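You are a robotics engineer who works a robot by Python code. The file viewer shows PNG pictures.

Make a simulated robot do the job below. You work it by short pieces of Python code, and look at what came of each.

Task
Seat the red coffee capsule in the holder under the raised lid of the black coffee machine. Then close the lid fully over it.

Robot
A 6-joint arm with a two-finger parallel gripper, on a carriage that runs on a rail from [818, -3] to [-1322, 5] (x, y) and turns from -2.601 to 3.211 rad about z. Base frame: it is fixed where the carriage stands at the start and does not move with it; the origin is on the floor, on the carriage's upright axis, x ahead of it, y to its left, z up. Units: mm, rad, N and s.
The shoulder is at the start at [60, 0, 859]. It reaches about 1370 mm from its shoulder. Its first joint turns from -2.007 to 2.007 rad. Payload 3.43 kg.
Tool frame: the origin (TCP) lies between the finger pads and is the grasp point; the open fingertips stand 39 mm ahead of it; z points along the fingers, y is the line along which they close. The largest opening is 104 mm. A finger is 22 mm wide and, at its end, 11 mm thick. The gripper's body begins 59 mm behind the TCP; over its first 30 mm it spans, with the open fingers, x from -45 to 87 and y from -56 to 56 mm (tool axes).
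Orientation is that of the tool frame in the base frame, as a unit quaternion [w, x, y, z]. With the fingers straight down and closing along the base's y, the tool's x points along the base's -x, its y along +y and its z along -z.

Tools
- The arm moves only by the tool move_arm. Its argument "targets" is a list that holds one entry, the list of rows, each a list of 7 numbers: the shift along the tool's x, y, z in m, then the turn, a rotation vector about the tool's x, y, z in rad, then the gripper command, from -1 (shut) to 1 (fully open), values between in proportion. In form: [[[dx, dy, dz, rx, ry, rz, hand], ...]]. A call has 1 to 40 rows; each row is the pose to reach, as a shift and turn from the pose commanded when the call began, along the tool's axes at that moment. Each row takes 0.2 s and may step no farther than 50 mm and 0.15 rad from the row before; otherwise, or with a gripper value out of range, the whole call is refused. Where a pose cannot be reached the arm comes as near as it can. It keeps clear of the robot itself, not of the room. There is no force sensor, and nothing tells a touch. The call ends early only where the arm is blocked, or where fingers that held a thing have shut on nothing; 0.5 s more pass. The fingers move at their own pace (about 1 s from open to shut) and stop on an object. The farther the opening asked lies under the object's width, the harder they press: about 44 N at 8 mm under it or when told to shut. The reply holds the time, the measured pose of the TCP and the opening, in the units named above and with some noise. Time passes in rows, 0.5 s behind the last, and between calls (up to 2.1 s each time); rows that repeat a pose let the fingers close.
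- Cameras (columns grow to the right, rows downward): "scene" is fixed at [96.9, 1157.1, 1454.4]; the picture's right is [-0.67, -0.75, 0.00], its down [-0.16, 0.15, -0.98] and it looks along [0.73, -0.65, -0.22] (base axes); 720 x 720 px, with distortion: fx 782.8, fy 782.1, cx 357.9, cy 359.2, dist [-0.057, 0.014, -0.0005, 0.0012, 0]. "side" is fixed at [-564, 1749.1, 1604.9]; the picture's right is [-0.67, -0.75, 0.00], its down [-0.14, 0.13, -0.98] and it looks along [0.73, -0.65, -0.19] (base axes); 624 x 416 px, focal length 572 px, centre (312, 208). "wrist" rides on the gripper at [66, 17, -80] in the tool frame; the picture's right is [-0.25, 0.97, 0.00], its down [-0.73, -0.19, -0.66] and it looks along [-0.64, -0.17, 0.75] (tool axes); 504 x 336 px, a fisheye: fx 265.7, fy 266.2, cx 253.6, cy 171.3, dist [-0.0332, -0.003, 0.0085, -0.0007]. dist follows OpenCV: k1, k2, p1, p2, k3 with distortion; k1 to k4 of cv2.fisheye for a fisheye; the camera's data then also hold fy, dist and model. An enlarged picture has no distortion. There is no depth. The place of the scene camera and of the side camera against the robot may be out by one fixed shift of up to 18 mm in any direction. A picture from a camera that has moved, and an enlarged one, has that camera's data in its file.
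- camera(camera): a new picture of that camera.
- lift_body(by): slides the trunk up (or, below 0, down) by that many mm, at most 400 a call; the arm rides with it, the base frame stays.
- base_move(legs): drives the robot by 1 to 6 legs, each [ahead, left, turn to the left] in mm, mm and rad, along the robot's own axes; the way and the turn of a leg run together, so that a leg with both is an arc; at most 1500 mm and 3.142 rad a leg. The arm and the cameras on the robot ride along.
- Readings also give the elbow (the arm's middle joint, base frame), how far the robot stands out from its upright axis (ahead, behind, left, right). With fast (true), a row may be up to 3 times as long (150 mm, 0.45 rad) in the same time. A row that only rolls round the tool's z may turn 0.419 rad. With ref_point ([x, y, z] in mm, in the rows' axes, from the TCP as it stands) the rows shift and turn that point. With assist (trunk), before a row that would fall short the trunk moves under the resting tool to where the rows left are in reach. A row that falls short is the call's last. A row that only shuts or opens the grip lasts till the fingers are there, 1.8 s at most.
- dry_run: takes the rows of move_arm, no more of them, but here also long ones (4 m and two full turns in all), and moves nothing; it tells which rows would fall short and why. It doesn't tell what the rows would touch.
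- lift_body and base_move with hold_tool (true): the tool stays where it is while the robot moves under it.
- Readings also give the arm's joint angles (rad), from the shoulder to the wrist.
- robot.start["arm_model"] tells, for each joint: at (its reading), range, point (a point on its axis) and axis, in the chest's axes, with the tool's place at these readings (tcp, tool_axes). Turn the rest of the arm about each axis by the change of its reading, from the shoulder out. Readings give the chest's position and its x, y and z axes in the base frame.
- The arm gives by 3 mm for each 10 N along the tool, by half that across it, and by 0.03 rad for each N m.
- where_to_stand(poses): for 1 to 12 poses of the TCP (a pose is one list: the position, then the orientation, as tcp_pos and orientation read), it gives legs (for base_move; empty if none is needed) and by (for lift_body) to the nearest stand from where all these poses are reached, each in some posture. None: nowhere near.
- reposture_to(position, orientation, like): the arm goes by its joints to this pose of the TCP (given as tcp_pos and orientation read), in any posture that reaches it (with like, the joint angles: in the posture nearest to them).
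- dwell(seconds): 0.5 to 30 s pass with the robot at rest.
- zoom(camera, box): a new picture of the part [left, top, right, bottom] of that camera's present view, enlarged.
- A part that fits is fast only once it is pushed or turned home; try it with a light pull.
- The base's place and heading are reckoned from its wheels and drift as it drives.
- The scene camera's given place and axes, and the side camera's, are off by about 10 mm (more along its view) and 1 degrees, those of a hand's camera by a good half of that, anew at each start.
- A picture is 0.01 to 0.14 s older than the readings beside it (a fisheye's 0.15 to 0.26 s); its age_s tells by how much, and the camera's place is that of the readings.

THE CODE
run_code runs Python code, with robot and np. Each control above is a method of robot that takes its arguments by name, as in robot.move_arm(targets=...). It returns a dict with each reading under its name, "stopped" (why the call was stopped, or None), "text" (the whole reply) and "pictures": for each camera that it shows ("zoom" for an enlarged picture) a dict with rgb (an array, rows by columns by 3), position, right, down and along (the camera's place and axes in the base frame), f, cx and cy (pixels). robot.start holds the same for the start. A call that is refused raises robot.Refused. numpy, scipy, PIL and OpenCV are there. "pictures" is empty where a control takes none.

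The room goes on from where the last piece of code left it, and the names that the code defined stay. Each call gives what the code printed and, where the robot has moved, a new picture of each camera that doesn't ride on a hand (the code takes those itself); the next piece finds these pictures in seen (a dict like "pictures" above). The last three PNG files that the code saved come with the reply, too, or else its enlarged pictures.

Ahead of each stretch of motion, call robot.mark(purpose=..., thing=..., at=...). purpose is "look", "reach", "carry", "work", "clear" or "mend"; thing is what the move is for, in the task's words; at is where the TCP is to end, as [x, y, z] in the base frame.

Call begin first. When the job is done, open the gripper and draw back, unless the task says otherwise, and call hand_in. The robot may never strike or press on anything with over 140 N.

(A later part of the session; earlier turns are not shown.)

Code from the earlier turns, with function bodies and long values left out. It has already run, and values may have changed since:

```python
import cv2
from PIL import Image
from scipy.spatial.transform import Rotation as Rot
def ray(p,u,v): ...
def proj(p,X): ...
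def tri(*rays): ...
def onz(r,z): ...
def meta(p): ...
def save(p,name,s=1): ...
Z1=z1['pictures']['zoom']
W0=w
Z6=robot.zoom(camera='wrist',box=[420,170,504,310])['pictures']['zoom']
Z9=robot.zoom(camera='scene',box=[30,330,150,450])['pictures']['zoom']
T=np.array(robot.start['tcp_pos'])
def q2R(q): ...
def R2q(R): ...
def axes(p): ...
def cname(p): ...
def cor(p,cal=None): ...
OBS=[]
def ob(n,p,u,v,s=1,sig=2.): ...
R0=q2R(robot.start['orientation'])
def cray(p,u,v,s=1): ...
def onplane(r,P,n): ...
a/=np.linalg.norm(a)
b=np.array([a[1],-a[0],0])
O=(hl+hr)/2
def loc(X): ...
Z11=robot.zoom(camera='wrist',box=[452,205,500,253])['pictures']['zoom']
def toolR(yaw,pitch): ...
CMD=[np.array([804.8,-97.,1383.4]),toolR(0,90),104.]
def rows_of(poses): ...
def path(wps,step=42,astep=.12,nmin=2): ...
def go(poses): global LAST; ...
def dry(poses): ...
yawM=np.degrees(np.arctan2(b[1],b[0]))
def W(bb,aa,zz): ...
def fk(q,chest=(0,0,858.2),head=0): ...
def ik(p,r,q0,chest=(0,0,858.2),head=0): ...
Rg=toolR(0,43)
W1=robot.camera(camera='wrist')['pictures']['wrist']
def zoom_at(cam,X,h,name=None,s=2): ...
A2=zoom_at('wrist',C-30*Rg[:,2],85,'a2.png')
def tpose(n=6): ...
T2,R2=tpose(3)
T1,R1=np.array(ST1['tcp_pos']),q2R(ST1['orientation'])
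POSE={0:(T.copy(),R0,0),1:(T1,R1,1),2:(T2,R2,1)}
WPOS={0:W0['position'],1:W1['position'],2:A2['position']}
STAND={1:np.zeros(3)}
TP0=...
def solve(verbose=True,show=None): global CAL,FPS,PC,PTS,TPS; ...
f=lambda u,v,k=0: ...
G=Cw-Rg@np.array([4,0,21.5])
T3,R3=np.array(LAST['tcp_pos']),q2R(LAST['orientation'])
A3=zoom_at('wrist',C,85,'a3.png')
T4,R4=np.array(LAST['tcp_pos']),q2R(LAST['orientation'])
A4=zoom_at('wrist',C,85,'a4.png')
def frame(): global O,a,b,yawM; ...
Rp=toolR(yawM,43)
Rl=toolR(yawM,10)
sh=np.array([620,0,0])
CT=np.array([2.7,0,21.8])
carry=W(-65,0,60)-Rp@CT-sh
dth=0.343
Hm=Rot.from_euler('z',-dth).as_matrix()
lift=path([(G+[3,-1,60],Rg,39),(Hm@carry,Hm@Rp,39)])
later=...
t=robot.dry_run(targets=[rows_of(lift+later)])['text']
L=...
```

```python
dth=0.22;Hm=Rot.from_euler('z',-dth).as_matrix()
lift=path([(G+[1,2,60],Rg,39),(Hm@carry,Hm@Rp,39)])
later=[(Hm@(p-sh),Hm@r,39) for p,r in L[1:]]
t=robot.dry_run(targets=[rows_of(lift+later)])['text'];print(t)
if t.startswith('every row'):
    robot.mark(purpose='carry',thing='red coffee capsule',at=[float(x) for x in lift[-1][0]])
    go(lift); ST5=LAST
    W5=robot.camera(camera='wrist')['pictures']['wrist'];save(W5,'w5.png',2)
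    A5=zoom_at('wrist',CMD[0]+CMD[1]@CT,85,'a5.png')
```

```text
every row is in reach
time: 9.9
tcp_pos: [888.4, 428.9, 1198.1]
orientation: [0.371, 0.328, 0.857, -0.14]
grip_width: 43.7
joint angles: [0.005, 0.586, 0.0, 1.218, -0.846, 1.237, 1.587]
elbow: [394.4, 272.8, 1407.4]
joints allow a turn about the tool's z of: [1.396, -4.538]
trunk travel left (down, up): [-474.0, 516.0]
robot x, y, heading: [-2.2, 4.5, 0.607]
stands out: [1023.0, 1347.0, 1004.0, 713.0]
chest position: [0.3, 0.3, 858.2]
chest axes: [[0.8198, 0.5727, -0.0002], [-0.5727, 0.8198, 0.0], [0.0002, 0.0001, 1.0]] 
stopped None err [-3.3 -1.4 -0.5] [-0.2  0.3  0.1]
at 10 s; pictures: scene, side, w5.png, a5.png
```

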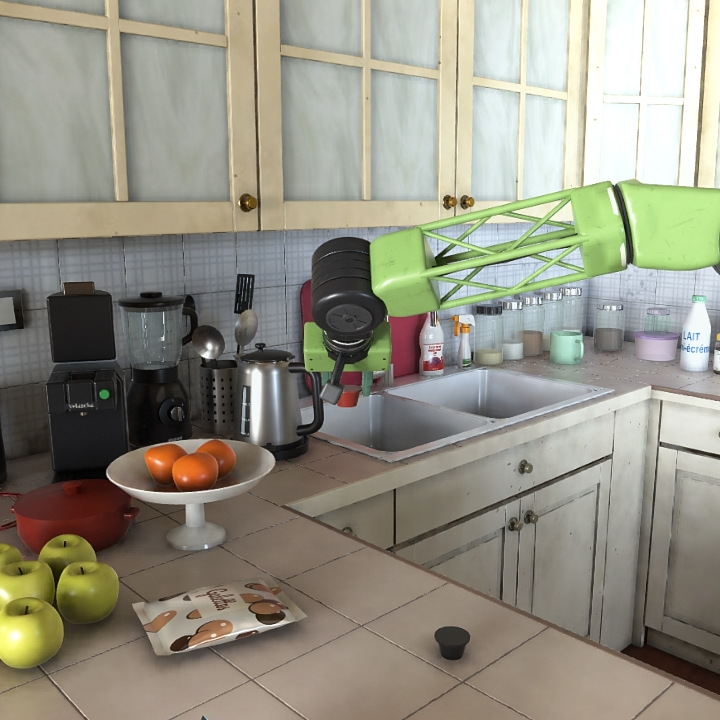

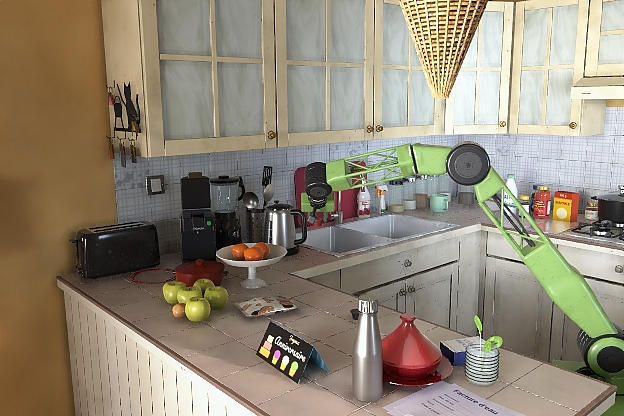

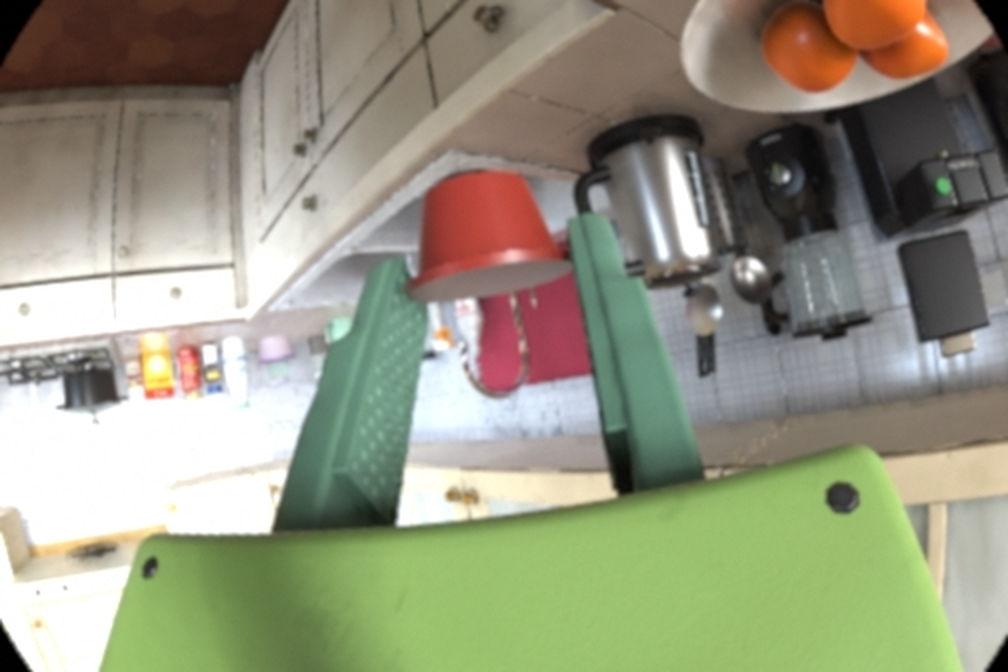

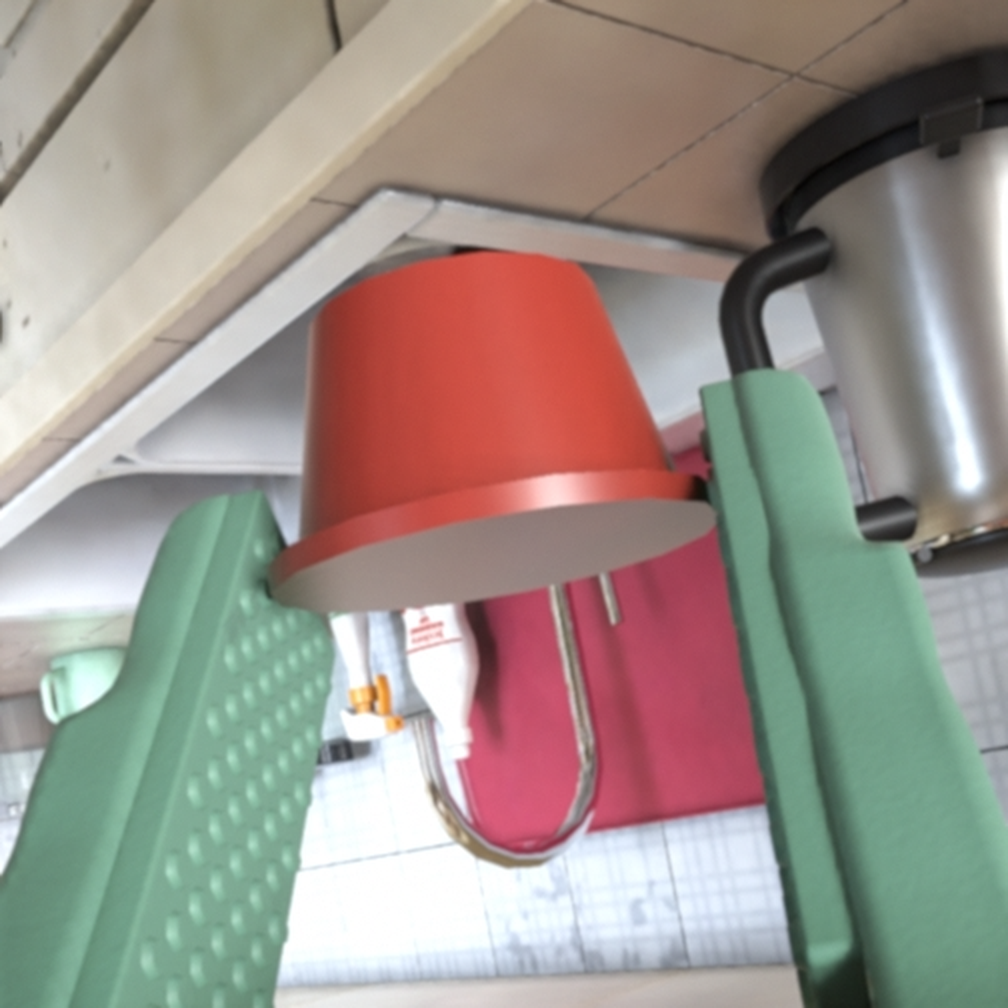

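```python
T5,R5=np.array(ST5['tcp_pos']),q2R(ST5['orientation'])
A5b=zoom_at('wrist',W(60,0,60),55,'a5b.png')
B5=zoom_at('scene',T5+[0,0,10],60,'b5.png',1.5)
print(proj(cor(A5b),[PTS[k] for k in('button','headL','headR','lidL','lidR','tabL','tabR')])*2)
A5c=zoom_at('wrist',W(40,0,-10),28,'a5c.png')
o,d1=cray(Z6,602,870,2);_,d2=cray(Z6,1005,853,2);n=np.cross(d1,d2)
for uv in [(890,455),(1000,447),(560,473),(720,468)]: print('cab',onplane(cray(W5,*uv,2),o,n))
```

```text
[[ 514.2  295.7]
 [1031.1  246.5]
 [ 443.9  394.2]
 [ 765.5  786.1]
 [ 330.7  850.4]
 [ 651.2  877.3]
 [ 442.2  903.8]]
cab [1448.4  400.3 1388.7]
cab [1434.   544.5 1390.7]
cab [1424.1 -151.7 1390.8]
cab [1442.2  155.5 1389.1]
at 10 s; pictures: a5b.png, b5.png, a5c.png
```

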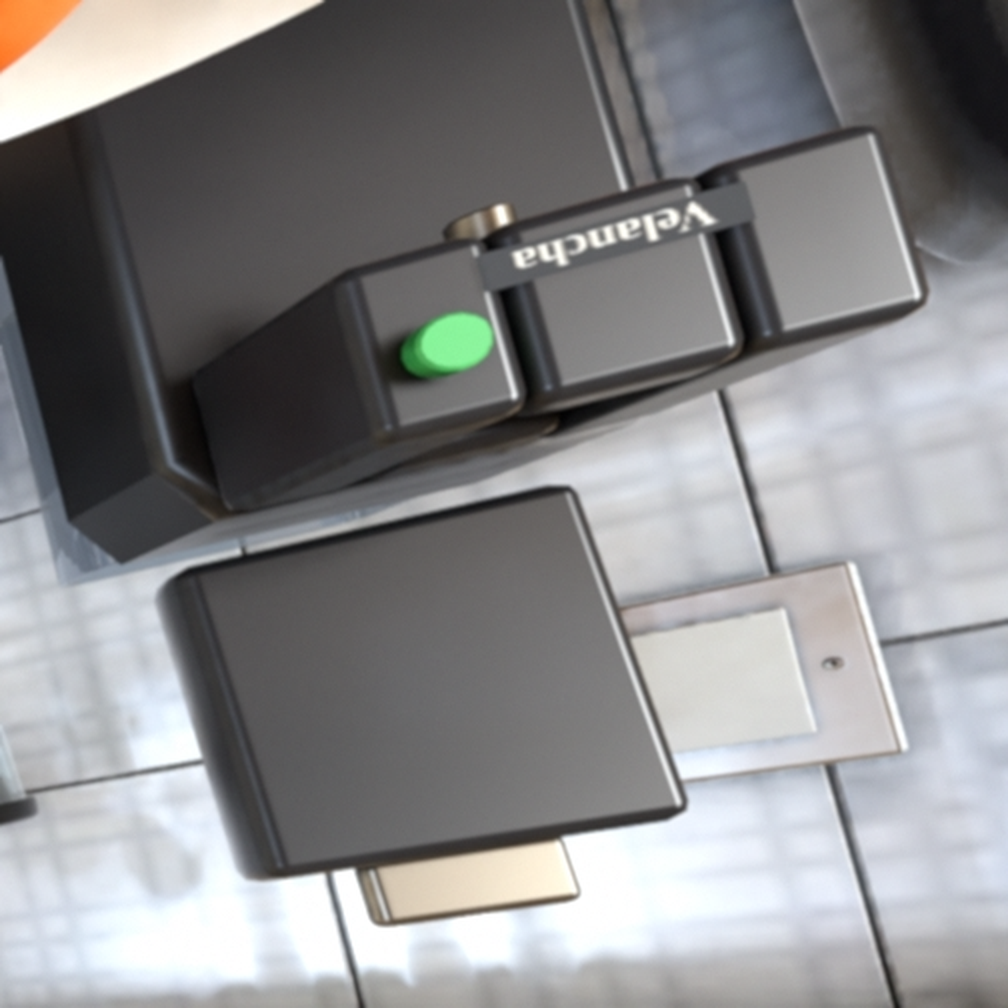

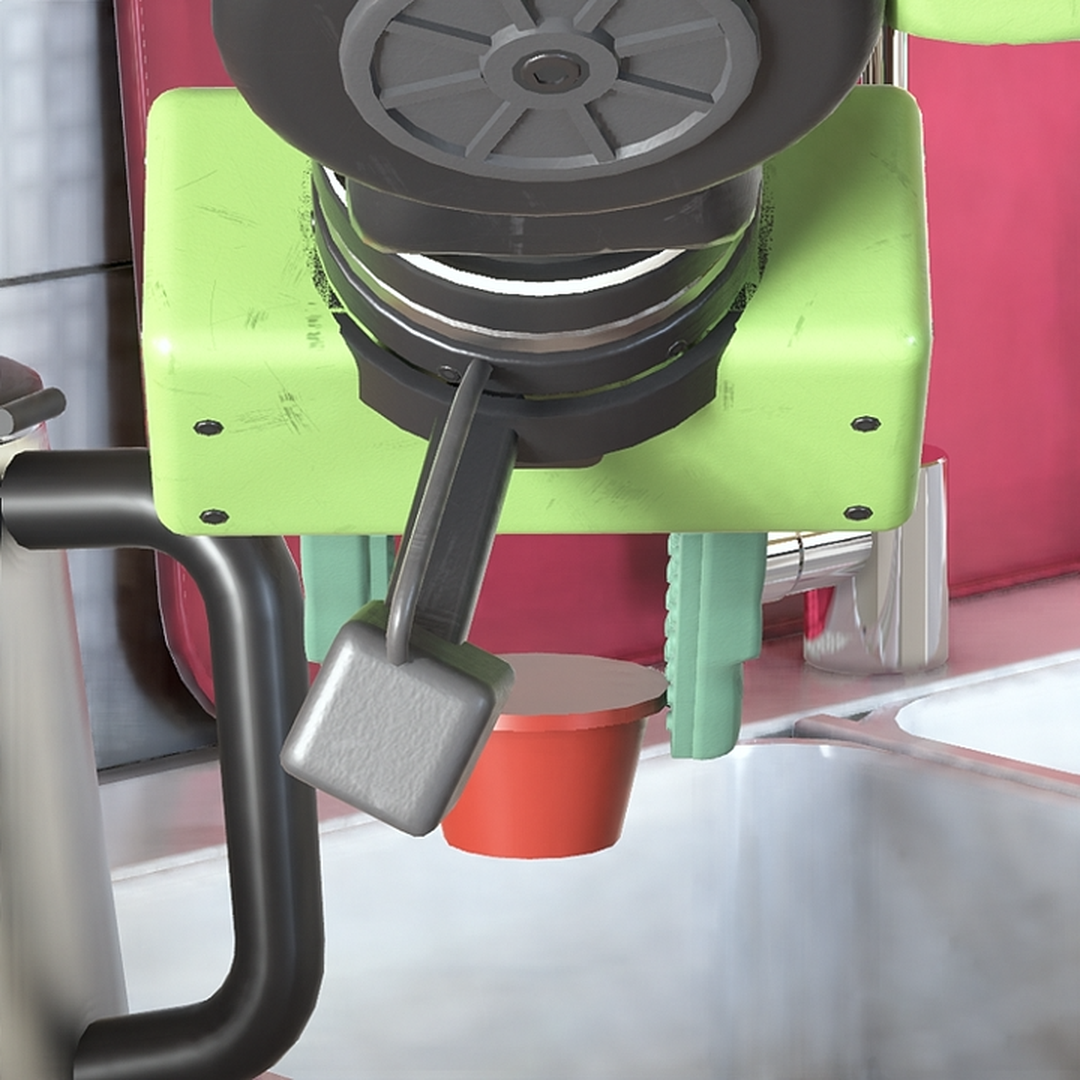

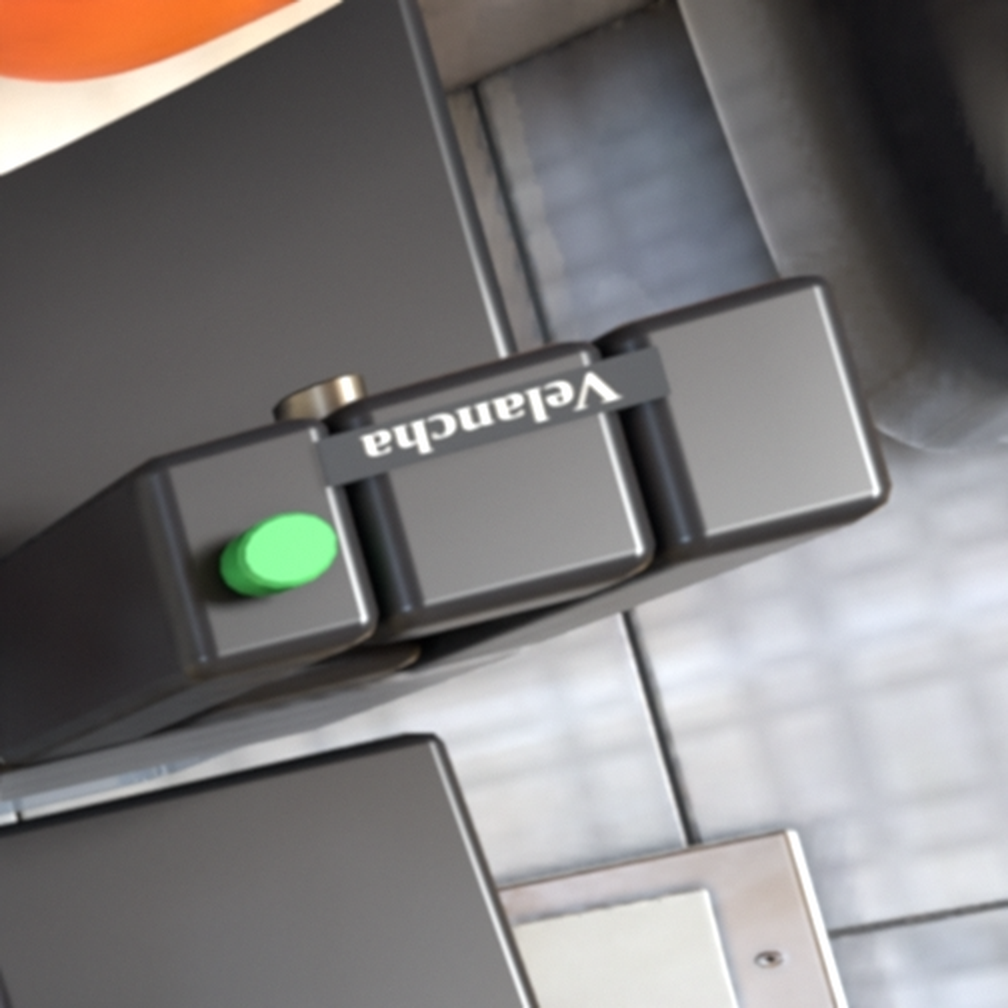

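```python
prs=[(W0,T,R0),(W1,T1,R1),(A2,T2,R2),(A3,T3,R3),(A4,T4,R4),(A5b,T5,R5)]
MR=Rot.from_matrix([R.T@axes(p) for p,t,R in prs]); Mm=MR.mean(); print(np.degrees((Mm.inv()*MR).as_rotvec()).round(2).tolist(),Mm.as_matrix().T.round(3).tolist(),[R.T@(p['position']-t) for p,t,R in prs],W5['position'],A5b['position'])
Mm=Mm.as_matrix();Mp=np.array([66,17,-80.])
def tool_from(p):
    R=axes(p)@Mm.T; return p['position']-R@Mp,R
for k,p in {0:W0,1:W1,2:A2,3:A3,5:A5b}.items():
    POSE[k]=(*tool_from(p),min(k,1));WPOS[k]=p['position'];print(k,POSE[k][0])
ob('sE@5',B5,214,516,1.5,1.5);ob('sF@5',B5,858,513,1.5,1.5)
ob('button',A5c,289,550,2,1.5)
for n,u,v in [('headL',924,303),('headR',383,438),('lidL',684,810),('lidR',277,872),('tabL',578,897),('tabR',386,922)]: ob(n,A5b,u,v,2,3)
for n,u,v,u2,v2 in [('nTL',308,657,668,394),('nBL',312,713,656,347),('nTR',609,637,329,485),('nBR',612,692,319,437)]: ob(n,Z9,u,v,1.5,1.5);ob(n,A5c,u2,v2,2,1.5)
ob('screw',A5c,768,958,2,1);ob('screw',Z1,56,129,1,1);ob('sinkc',A5,382,187,2,3)
solve(show=['button','headL','headR','lidL','lidR','tabL','tabR','nTL','nTR','nBL','nBR','screw','tA']);frame()
```

```text
[[0.04, 0.12, 0.14], [-0.13, 0.07, -0.05], [0.03, 0.03, -0.02], [0.09, -0.07, 0.01], [0.04, -0.12, -0.07], [-0.07, -0.04, -0.0]] [[-0.253, 0.967, -0.0], [-0.73, -0.191, -0.656], [-0.635, -0.166, 0.755]] [array([ 66.1,  17.8, -80.4]), array([ 65.3,  15.6, -79.9]), array([ 65. ,  16.2, -81.4]), array([ 66.2,  17.3, -80.8]), array([ 66.3,  17.4, -80.7]), array([ 65.6,  19. , -81.4])] [ 823.3  512.5 1206.2] [ 823.3  512.5 1206.2]
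0 [ 804.9  -96.5 1383.9]
1 [ 716.   381.1 1383.5]
2 [ 785.9  366.5 1004.7]
3 [851.3 367.5 939.8]
5 [ 889.1  430.8 1199.5]
scene [1.8 6.  2.6] [1.38, 1.08, 0.58]
side [ 1.3 -1.8 -5.6] [0.31, -0.34, 0.5]
wrist [  3.    1.8 -16.6] [0.68, 0.37, -0.2]
[-5.6 -2.  -6.1] {1: [-0.0858, 0.2094, 0.0058]} {'g': array([10.7, 31.7, 31.2]), 'o': array([11. , 53. , 39.1])} {'sA': array([-14.3,  58.7, -79.6]), 'sB': array([ 15.7,  58.6, -79.6]), 'sC': array([ -14.4,   58.7, -104. ]), 'sD': array([  15.7,   58.5, -104. ]), 'sE': array([ 23.6,  47. , -68.8]), 'sF': array([ 23.9, -47.1, -68.8]), 'uA': array([ -5.2,  68.9, -48.5]), 'uB': array([  6.7,  68.1, -48.5])} {0: array([ 0.1, -0.1, -0.1]), 1: array([0. , 0.1, 0.5]), 2: array([ 0.3,  0.7, -0.5]), 3: array([ 0.1, -0.8,  1.1]), 5: array([-0.5,  0.1, -0.8])}
button [1437.1  544.  1100.4] [2.9 2.8 1.5]
headL [1494.   631.5 1122.9] [3.6 3.1 1.8]
headR [1434.8  525.9 1123.2] [3.1 2.9 1.7]
lidL [1604.5  572.1 1269. ] [3.7 3.2 2. ]
lidR [1545.8  468.  1268. ] [3.4 2.9 1.9]
nBL [1481.   604.9 1073.5] [4.4 3.1 1.7]
nBR [1451.   553.1 1074. ] [4.4 3.  1.7]
nTL [1481.2  604.7 1085.4] [4.4 3.1 1.7]
nTR [1451.4  552.7 1085.9] [4.4 3.  1.7]
screw [1665.4  610.9 1241.3] [5.4 3.5 2.5]
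tA [771.4 516.6 899.6] [1.9 2.  1. ]
tabL [1593.1  542.2 1296.1] [3.5 3.1 1.9]
tabR [1566.7  491.9 1295.4] [3.4 3.  1.8]
big [('g-+@2', 'scene', 1.6), ('screw', 'wrist', 16.1), ('screw', 'scene', 2.7)]
[1464.4  578.7 1123. ] -29.348527313417616
at 10 s; pictures: none, as the robot has not moved
```

```python
OBS[:]=[o for o in OBS if o[0]!='screw']
solve(show=['button','headL','headR','lidL','lidR','tabL','tabR','nTL','nTR','nBL','nBR','tA']);frame()
o,d1=cray(Z6,602,870,2);_,d2=cray(Z6,1005,853,2);n=np.cross(d1,d2)
for uv in [(890,455),(1000,447),(720,468)]: print('cab',onplane(cray(W5,*uv,2),o,n))
h0=0.609;hm=h0+dth/2+.0037;h1=h0+dth+.0037
legs=[[400*np.cos(hm),-400*np.sin(hm),dth],[215*np.cos(h1),-215*np.sin(h1),0.]]
end=Hm.T@T5+[615,-2,0];print(end,loc(end))
robot.mark(purpose='carry',thing='red coffee capsule',at=[float(x) for x in end])
r=robot.base_move(legs=[[float(x) for x in l] for l in legs]);print(r['text'],r['stopped']);ST6=r
```

```text
scene [1.8 6.  2.6] [1.39, 1.07, 0.59]
side [ 1.5 -1.8 -5.5] [0.31, -0.35, 0.51]
wrist [  2.9   1.7 -16.4] [0.66, 0.4, -0.23]
[-5.8 -2.3 -6.2] {1: [-0.0819, 0.1714, 0.0056]} {'g': array([10.7, 31.7, 31.2]), 'o': array([11. , 53. , 39.1])} {'sA': array([-14.2,  58.6, -79.5]), 'sB': array([ 15.7,  58.5, -79.5]), 'sC': array([ -14.4,   58.6, -103.9]), 'sD': array([  15.7,   58.4, -103.9]), 'sE': array([ 23.6,  47. , -68.7]), 'sF': array([ 23.9, -47.1, -68.7]), 'uA': array([ -5.2,  68.9, -48.4]), 'uB': array([  6.8,  68.1, -48.4])} {0: array([ 0.1, -0.1, -0.1]), 1: array([-0. ,  0. ,  0.5]), 2: array([ 0.3,  0.7, -0.5]), 3: array([ 0.1, -0.8,  1.1]), 5: array([-0.4,  0.1, -0.8])}
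button [1436.4  544.4 1100.5] [2.9 2.8 1.5]
headL [1493.4  631.8 1123. ] [3.6 3.2 1.8]
headR [1434.3  526.2 1123.3] [3.1 2.9 1.7]
lidL [1603.9  572.5 1269.1] [3.7 3.2 2. ]
lidR [1545.3  468.4 1268.1] [3.4 3.  1.9]
nBL [1479.6  605.4 1073.8] [4.3 3.1 1.7]
nBR [1449.7  553.7 1074.2] [4.4 3.  1.7]
nTL [1479.8  605.2 1085.7] [4.3 3.1 1.7]
nTR [1450.1  553.2 1086.1] [4.4 3.  1.7]
tA [771.4 516.4 899.5] [1.9 2.  1. ]
tabL [1592.5  542.6 1296.3] [3.5 3.1 1.9]
tabR [1566.1  492.3 1295.5] [3.4 3.  1.8]
big [('g-+@2', 'scene', 1.6)]
[1463.9  579.  1123.2] -29.300310711319426
cab [1451.5  402.5 1389. ]
cab [1437.1  547.3 1391.4]
cab [1445.1  157.3 1388.7]
[1388.4  610.4 1198.1] [-81.2  -9.5  74.9]
time: 13.9
tcp_pos: [1387.0, 609.9, 1198.4]
orientation: [0.386, 0.232, 0.887, -0.099]
grip_width: 43.7
joint angles: [0.005, 0.586, 0.0, 1.22, -0.848, 1.234, 1.588]
elbow: [938.5, 350.3, 1407.8]
trunk travel left (down, up): [-474.0, 516.0]
robot x, y, heading: [609.8, -0.8, 0.826]
stands out: [1023.0, 1558.0, 1688.0, 414.0]
chest position: [610.8, -1.6, 859.0]
chest axes: [[0.6768, 0.7361, -0.0001], [-0.7361, 0.6768, 0.0], [0.0, 0.0, 1.0]] None
at 14 s; pictures: scene, side
```

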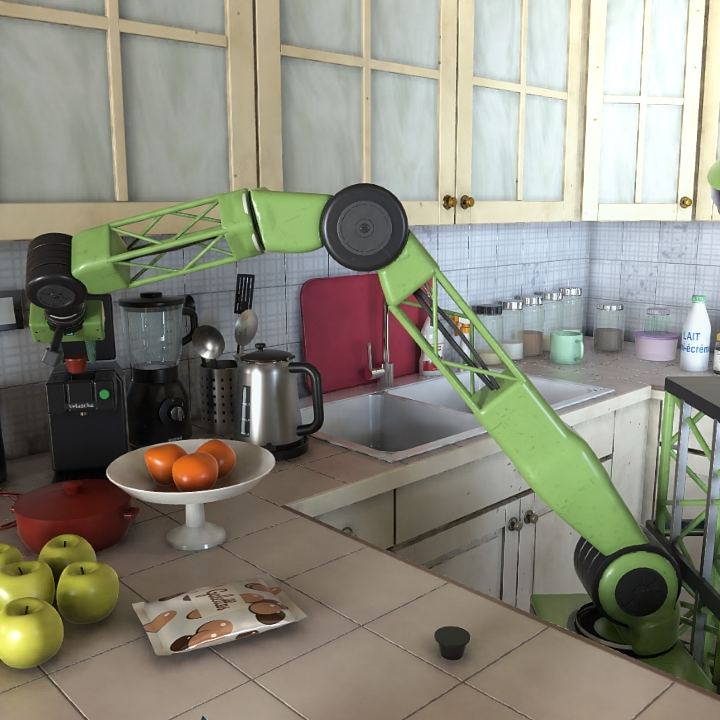

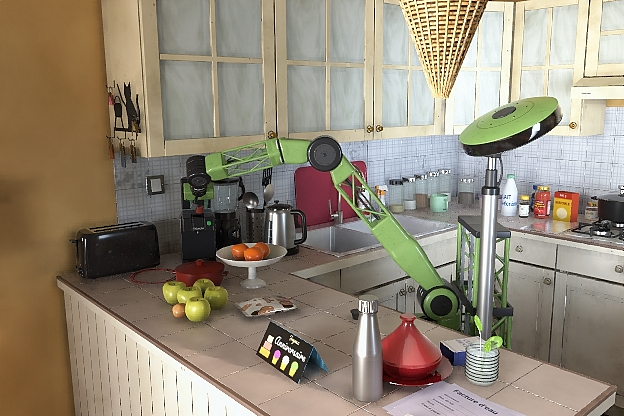

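```python
W6=robot.camera(camera='wrist')['pictures']['wrist'];save(W6,'w6.png',2)
T6,R6=tool_from(W6);print(T6,np.degrees(Rot.from_matrix(toolR(yawM,43).T@R6).as_rotvec()))
A6=zoom_at('wrist',W(30,0,0),88,'a6.png',2.5)
B6=zoom_at('scene',W(0,0,20),60,'b6.png',1.5)
print(proj(cor(A6),[PTS[k] for k in('button','headL','headR','nTL','nTR','nBL','nBR')])*2.5)
```

```text
[1387.2  609.1 1197.7] [-0.2  0.1  0.1]
[[ 233.9  564.4]
 [1041.7  546.2]
 [ 167.4  771.7]
 [ 756.2  342.6]
 [ 332.2  463.9]
 [ 739.6  257.7]
 [ 317.2  380.8]]
at 14 s; pictures: w6.png, a6.png, b6.png
```

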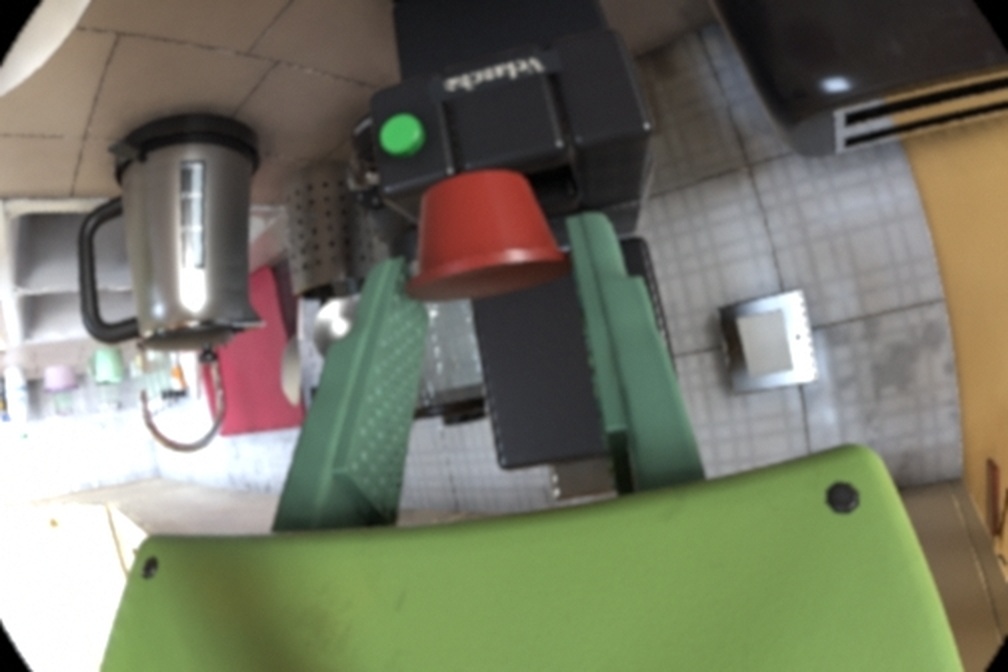

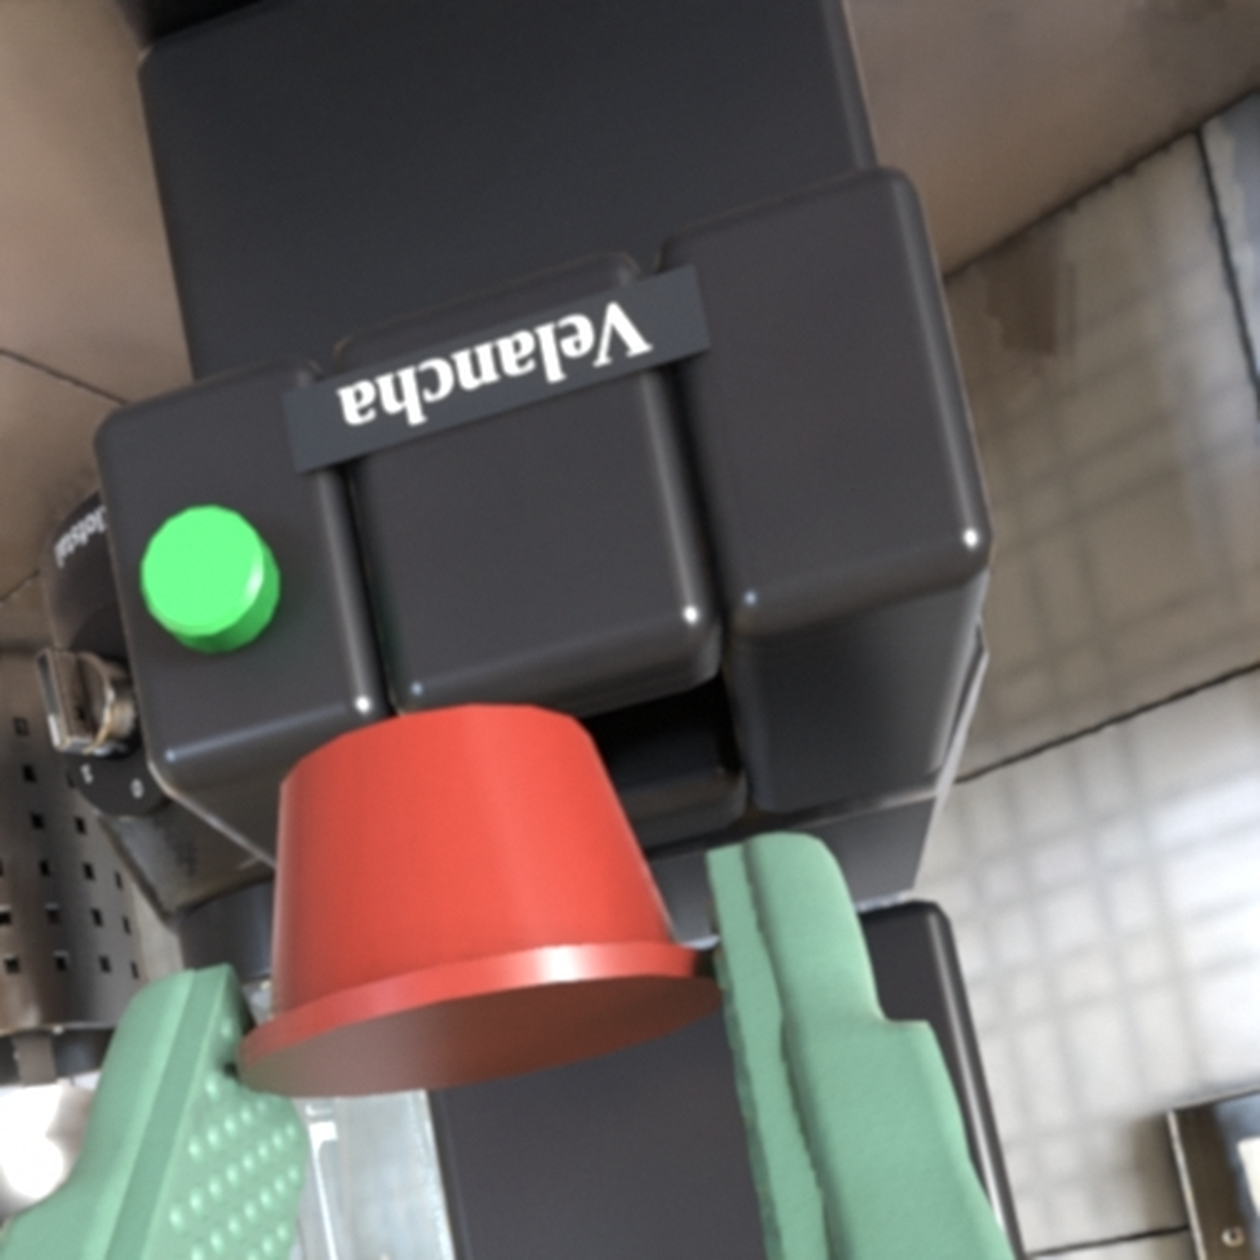

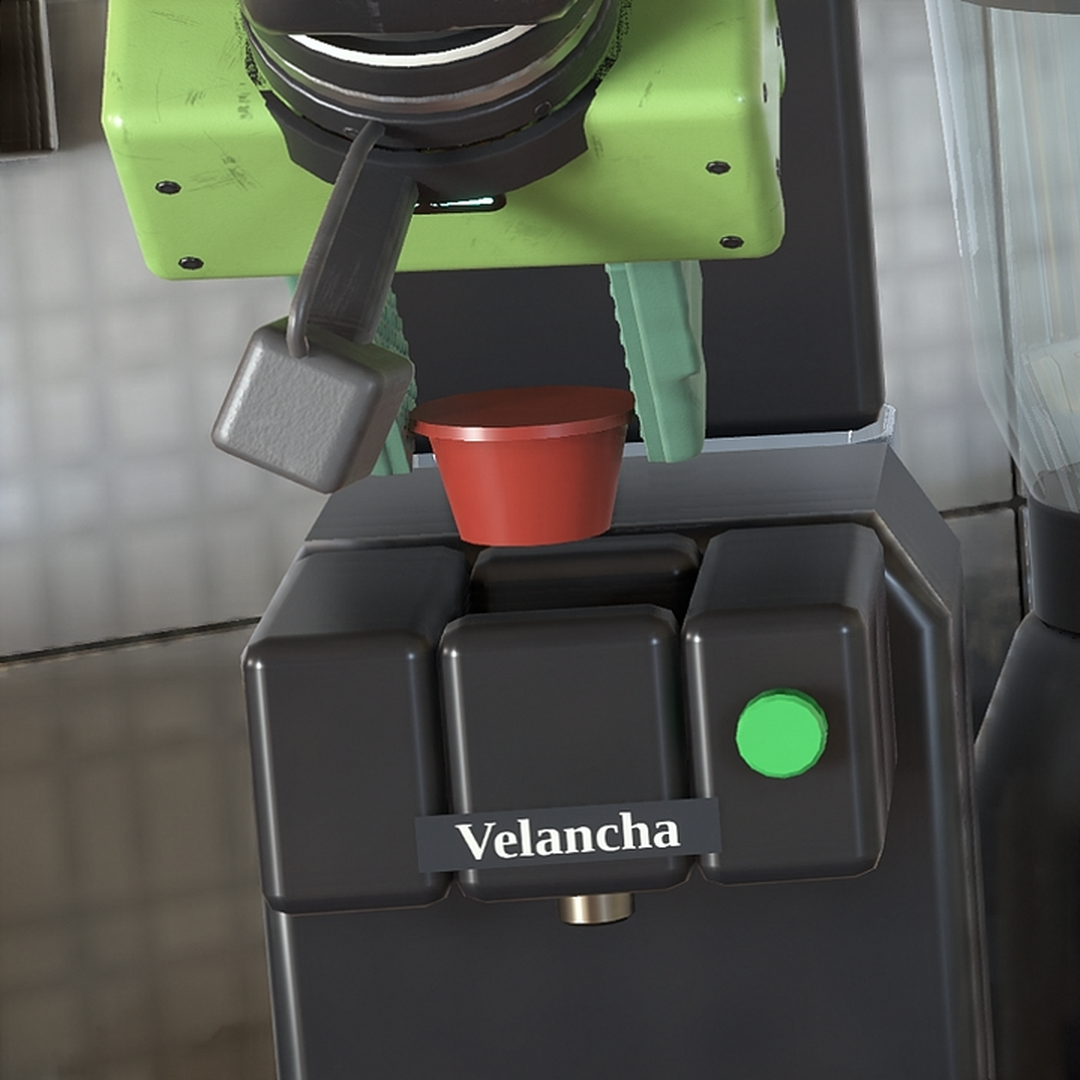

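```python
POSE[6]=(T6,R6,2);WPOS[6]=W6['position'];STAND[2]=np.array([610.8,-1.6,0])
ob('sE@6',B6,190.5,263,1.5,1.5);ob('sF@6',B6,731.5,242,1.5,1.5)
for n,u,v in [('button',202,570),('nTL',710,348),('nBL',694,265),('nTR',297,473),('nBR',283,393)]: ob(n,A6,u,v,2.5,1)
TP0['cp']=[2.7,0,21.8]
ob('cp@6',B6,524,406,1.5,1.5);ob('cp@6',A6,482,1038,2.5,1.5);ob('cp@5',B5,528,684,1.5,3)
solve(show=['button','headL','headR','lidL','lidR','tabL','tabR','nTL','nTR','nBL','nBR','tA']);frame()
for k in ['button','nTL','nTR','nBL','nBR','lidL','lidR','tabL','tabR']: print(k,loc(PTS[k]))
def full(p):
    q=cor(p)
    if cname(p)=='wrist':
        k=min(WPOS,key=lambda k:np.linalg.norm(WPOS[k]-p['position']));A,B=PC[k]
        q['position']=A@q['position']+B
        for n in('right','down','along'): q[n]=A@q[n]
    return q
def rbox(lo,hi,r):
    g=np.random.default_rng(0).normal(size=(1500,3));g/=np.linalg.norm(g,axis=1)[:,None]
    lo=np.array(lo,float);hi=np.array(hi,float);return np.where(g>0,hi-r,lo+r)+r*g
def WW(l): return O+np.array(l)@np.stack([b,a,[0,0,1.]])
def overlay(p,sets,name,s=2,gam=.6):
    im=np.array(Image.fromarray(p['rgb']).resize((int(p['rgb'].shape[1]*s),int(p['rgb'].shape[0]*s)),Image.LANCZOS));im=(255*(im/255.)**gam).astype(np.uint8)
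    for i,X in enumerate(sets):
        uv=proj(full(p),X)*s; cv2.polylines(im,[cv2.convexHull((uv*8).astype(np.int32))],True,[(255,255,0),(0,255,255),(255,0,255),(0,255,0),(255,128,0)][i%5],1,cv2.LINE_AA,3)
    save(im,name)
def head(f=-1.5,top=2,h0=17.5,h1=65.5,ac=0):
    return [WW(rbox(l,h,5)) for l,h in [([f,ac+24,-54],[92,ac+62,top]),([f,ac-62,-54],[92,ac-24,top]),([f,ac-24,-54],[h0,ac+24,top]),([h1,ac-24,-54],[92,ac+24,top])]]
overlay(A6,head(),'o1.png',2.5);overlay(Z11,head(),'o2.png',2.5);overlay(B6,head(),'o3.png',1.5)
```

```text
scene [1.9 6.  3.4] [1.34, 1.11, 0.54]
side [ 1.2 -2.3 -4.1] [0.27, -0.31, 0.45]
wrist [  3.    1.8 -16.2] [0.7, 0.36, -0.25]
[-4.6 -2.7 -5.5] {1: [-0.244, 0.0525, 0.0049], 2: [2.4828, 2.3891, 0.0023]} {'g': array([10.7, 31.6, 31.1]), 'o': array([11. , 53. , 39.1])} {'cp': array([ 2.9, -0. , 18. ]), 'sA': array([-14.5,  58.4, -79.4]), 'sB': array([ 15.5,  58.2, -79.4]), 'sC': array([ -14.6,   58.3, -103.7]), 'sD': array([  15.5,   58.2, -103.8]), 'sE': array([ 23.6,  46.9, -68.6]), 'sF': array([ 23.8, -47.1, -68.6]), 'uA': array([ -5.4,  68.5, -48.3]), 'uB': array([  6.5,  67.7, -48.3])} {0: array([ 0.1, -0.1, -0.2]), 1: array([0.1, 0.1, 0.5]), 2: array([ 0.2,  0.6, -0.6]), 3: array([ 0. , -0.9,  1. ]), 5: array([-0.4,  0.1, -0.8]), 6: array([0. , 0.1, 0.2])}
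button [1436.8  543.1 1099.3] [2.6 2.6 1. ]
headL [1493.1  630.4 1122. ] [3.5 2.9 1.5]
headR [1433.9  524.9 1122.4] [3.1 2.7 1.5]
lidL [1603.5  571.2 1267.8] [3.6 3.  1.7]
lidR [1544.9  467.2 1266.9] [3.3 2.8 1.6]
nBL [1478.1  604.3 1073. ] [3.1 2.8 1.3]
nBR [1450.   552.1 1073.3] [2.9 2.7 1.2]
nTL [1478.1  604.2 1084.9] [3.2 2.8 1.3]
nTR [1450.   551.8 1085.2] [2.9 2.7 1.1]
tA [771.5 515.5 899.6] [1.7 1.8 1. ]
tabL [1592.1  541.3 1295. ] [3.5 2.9 1.5]
tabR [1565.8  491.1 1294.3] [3.3 2.8 1.4]
big []
[1463.5  577.7 1122.2] -29.341466972638496
button [ -6.4 -43.2 -22.8]
nTL [ -0.3  30.3 -37.3]
nTR [  0.9 -29.1 -37. ]
nBL [ -0.3  30.4 -49.1]
nBR [  0.8 -28.9 -48.9]
lidL [125.2  63.  145.7]
lidR [125.1 -56.4 144.7]
tabL [129.9  31.3 172.8]
tabR [131.6 -25.4 172.1]
at 14 s; pictures: o1.png, o2.png, o3.png
```

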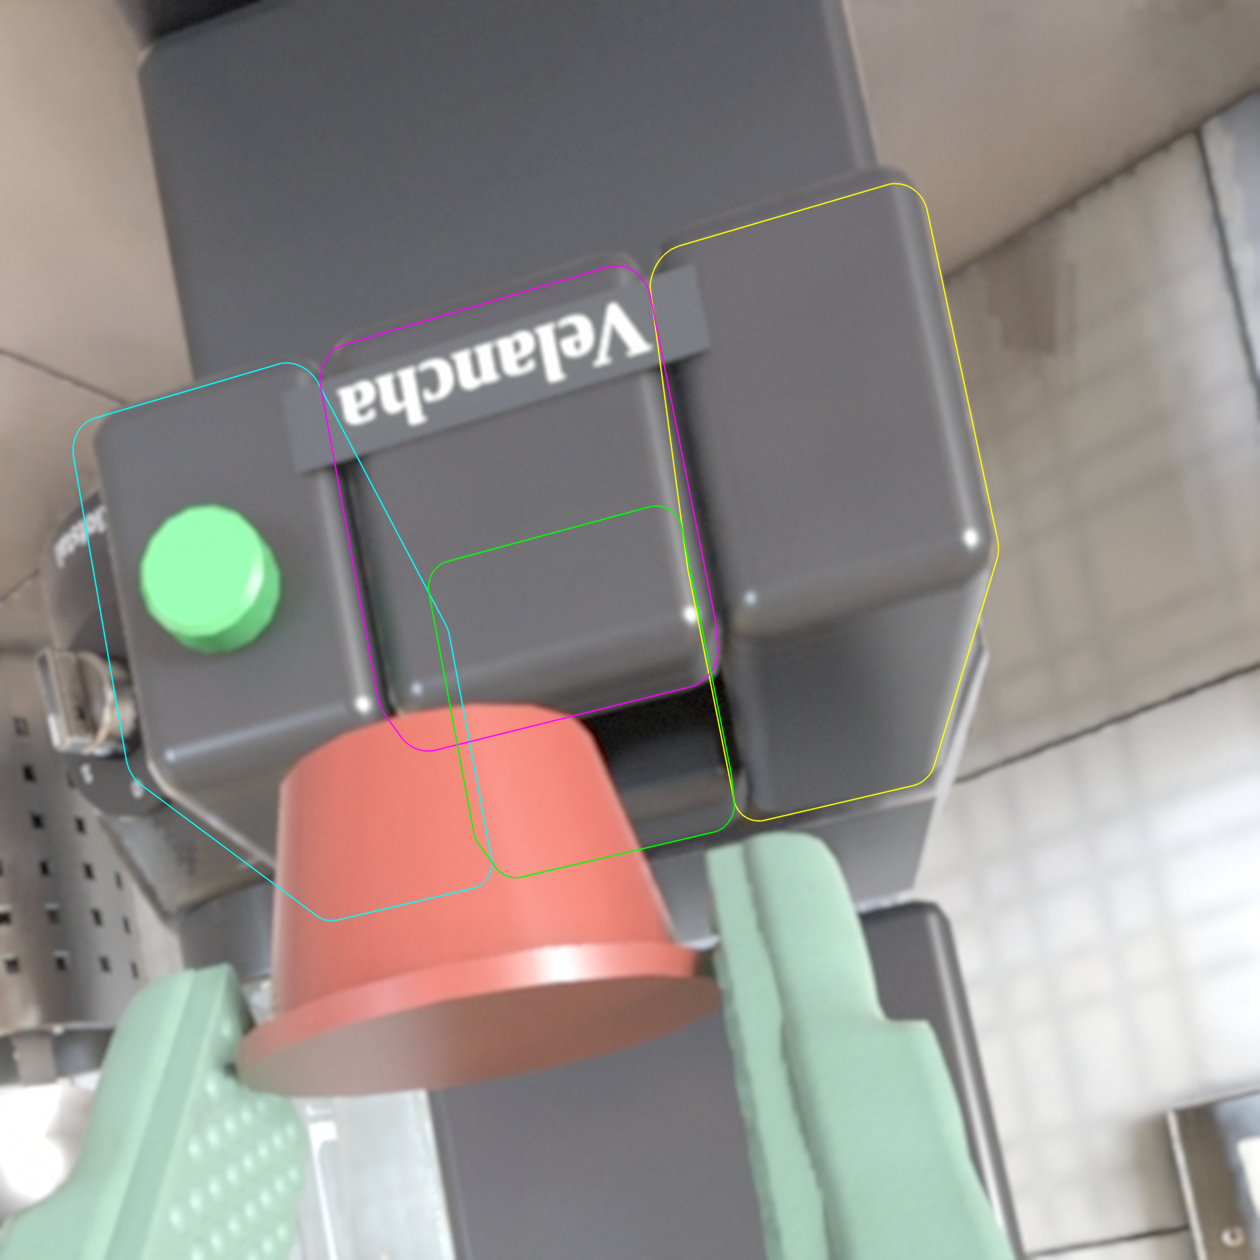

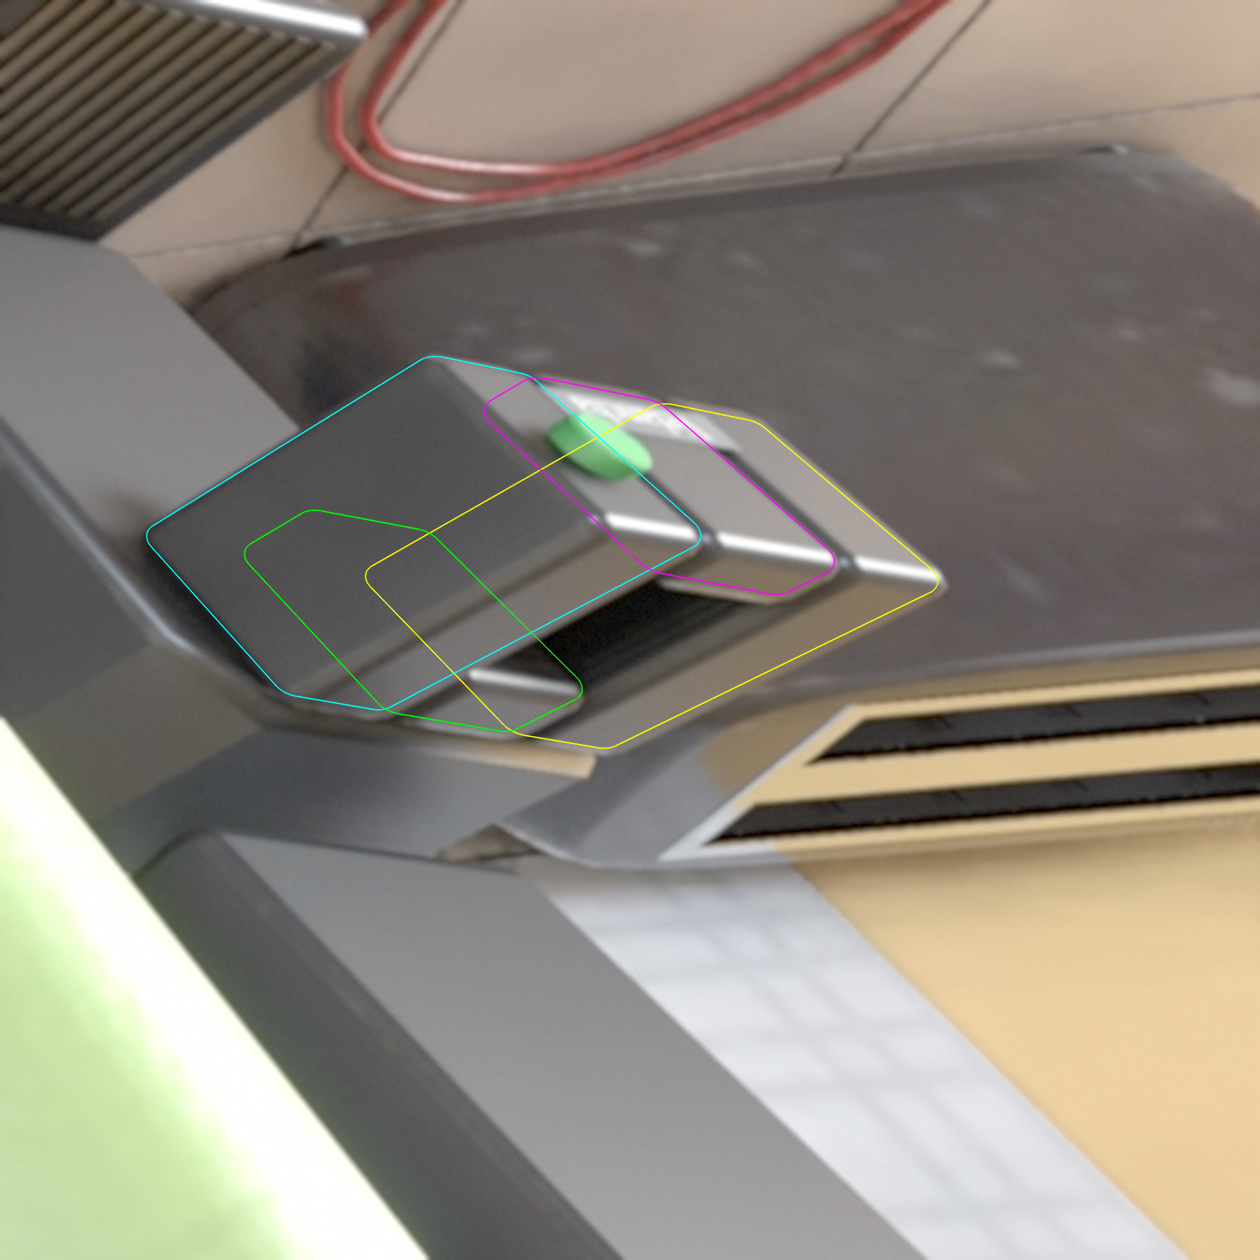

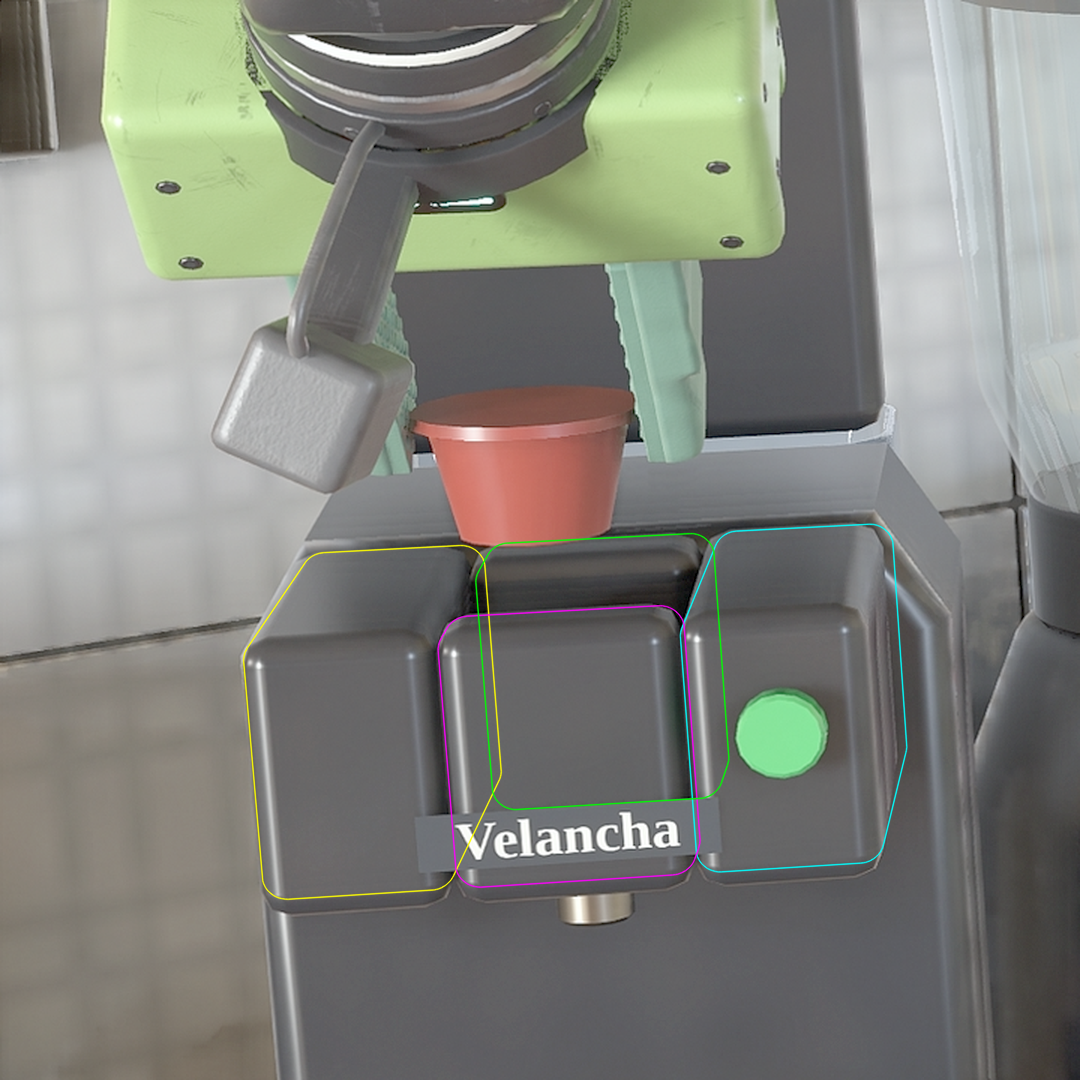

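```python
def frame():
    global a,b,O,yawM
    n=np.mean([PTS[k] for k in('nTL','nTR','nBL','nBR')],0); yawM=-28.0
    b=np.array([np.cos(np.radians(yawM)),np.sin(np.radians(yawM)),0]);a=np.array([-b[1],b[0],0]);O=n+.4*b+[0,0,45.];print(O)
frame()
def head(h0=18.,h1=65.5,w=23.7):
    return [WW(rbox(l,h,5)) for l,h in [([0,w,-58],[91,62,0]),([0,-62,-58],[91,-w,0]),([0,-w,-58],[h0,w,0]),([h1,-w,-58],[91,w,0])]]
def caps(top,Rc=np.eye(3)):
    t=np.linspace(0,2*np.pi,64);c=lambda r,z:np.stack([r*np.cos(t),r*np.sin(t),0*t+z],1)@Rc.T+top
    return [np.r_[c(22,0),c(22,-2.5)],np.r_[c(18,-2.5),c(14,-25)]]
def tw(k,l): return PC[k][0]@(POSE[k][0]+POSE[k][1]@np.array(l))+PC[k][1]
o,d1=ray(full(A6),239/2.5,1072/2.5);_,d2=ray(full(A6),724/2.5,995/2.5)
dm=(d1+d2)/np.linalg.norm(d1+d2);dist=21.9/np.sin(np.arccos(d1@d2)/2);X=o+dm*dist
ct=R6.T@(PC[6][0].T@(X-PC[6][1])-T6);print(dist,ct)
overlay(A6,head()+caps(X),'o1.png',2.5);overlay(A5c,head(),'o2.png',2.5);overlay(B6,head()+caps(X),'o3.png',1.5)
print('spout',loc(tri(ray(full(A5c),321/2,396/2),ray(full(B6),597/1.5,915/1.5))[0]))
```

```text
[1464.4  577.9 1124.1]
138.06186416690466 [ 1.3 -0.6 21.6]
spout [ 45.1  -0.2 -73.6]
at 14 s; pictures: o1.png, o2.png, o3.png
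```

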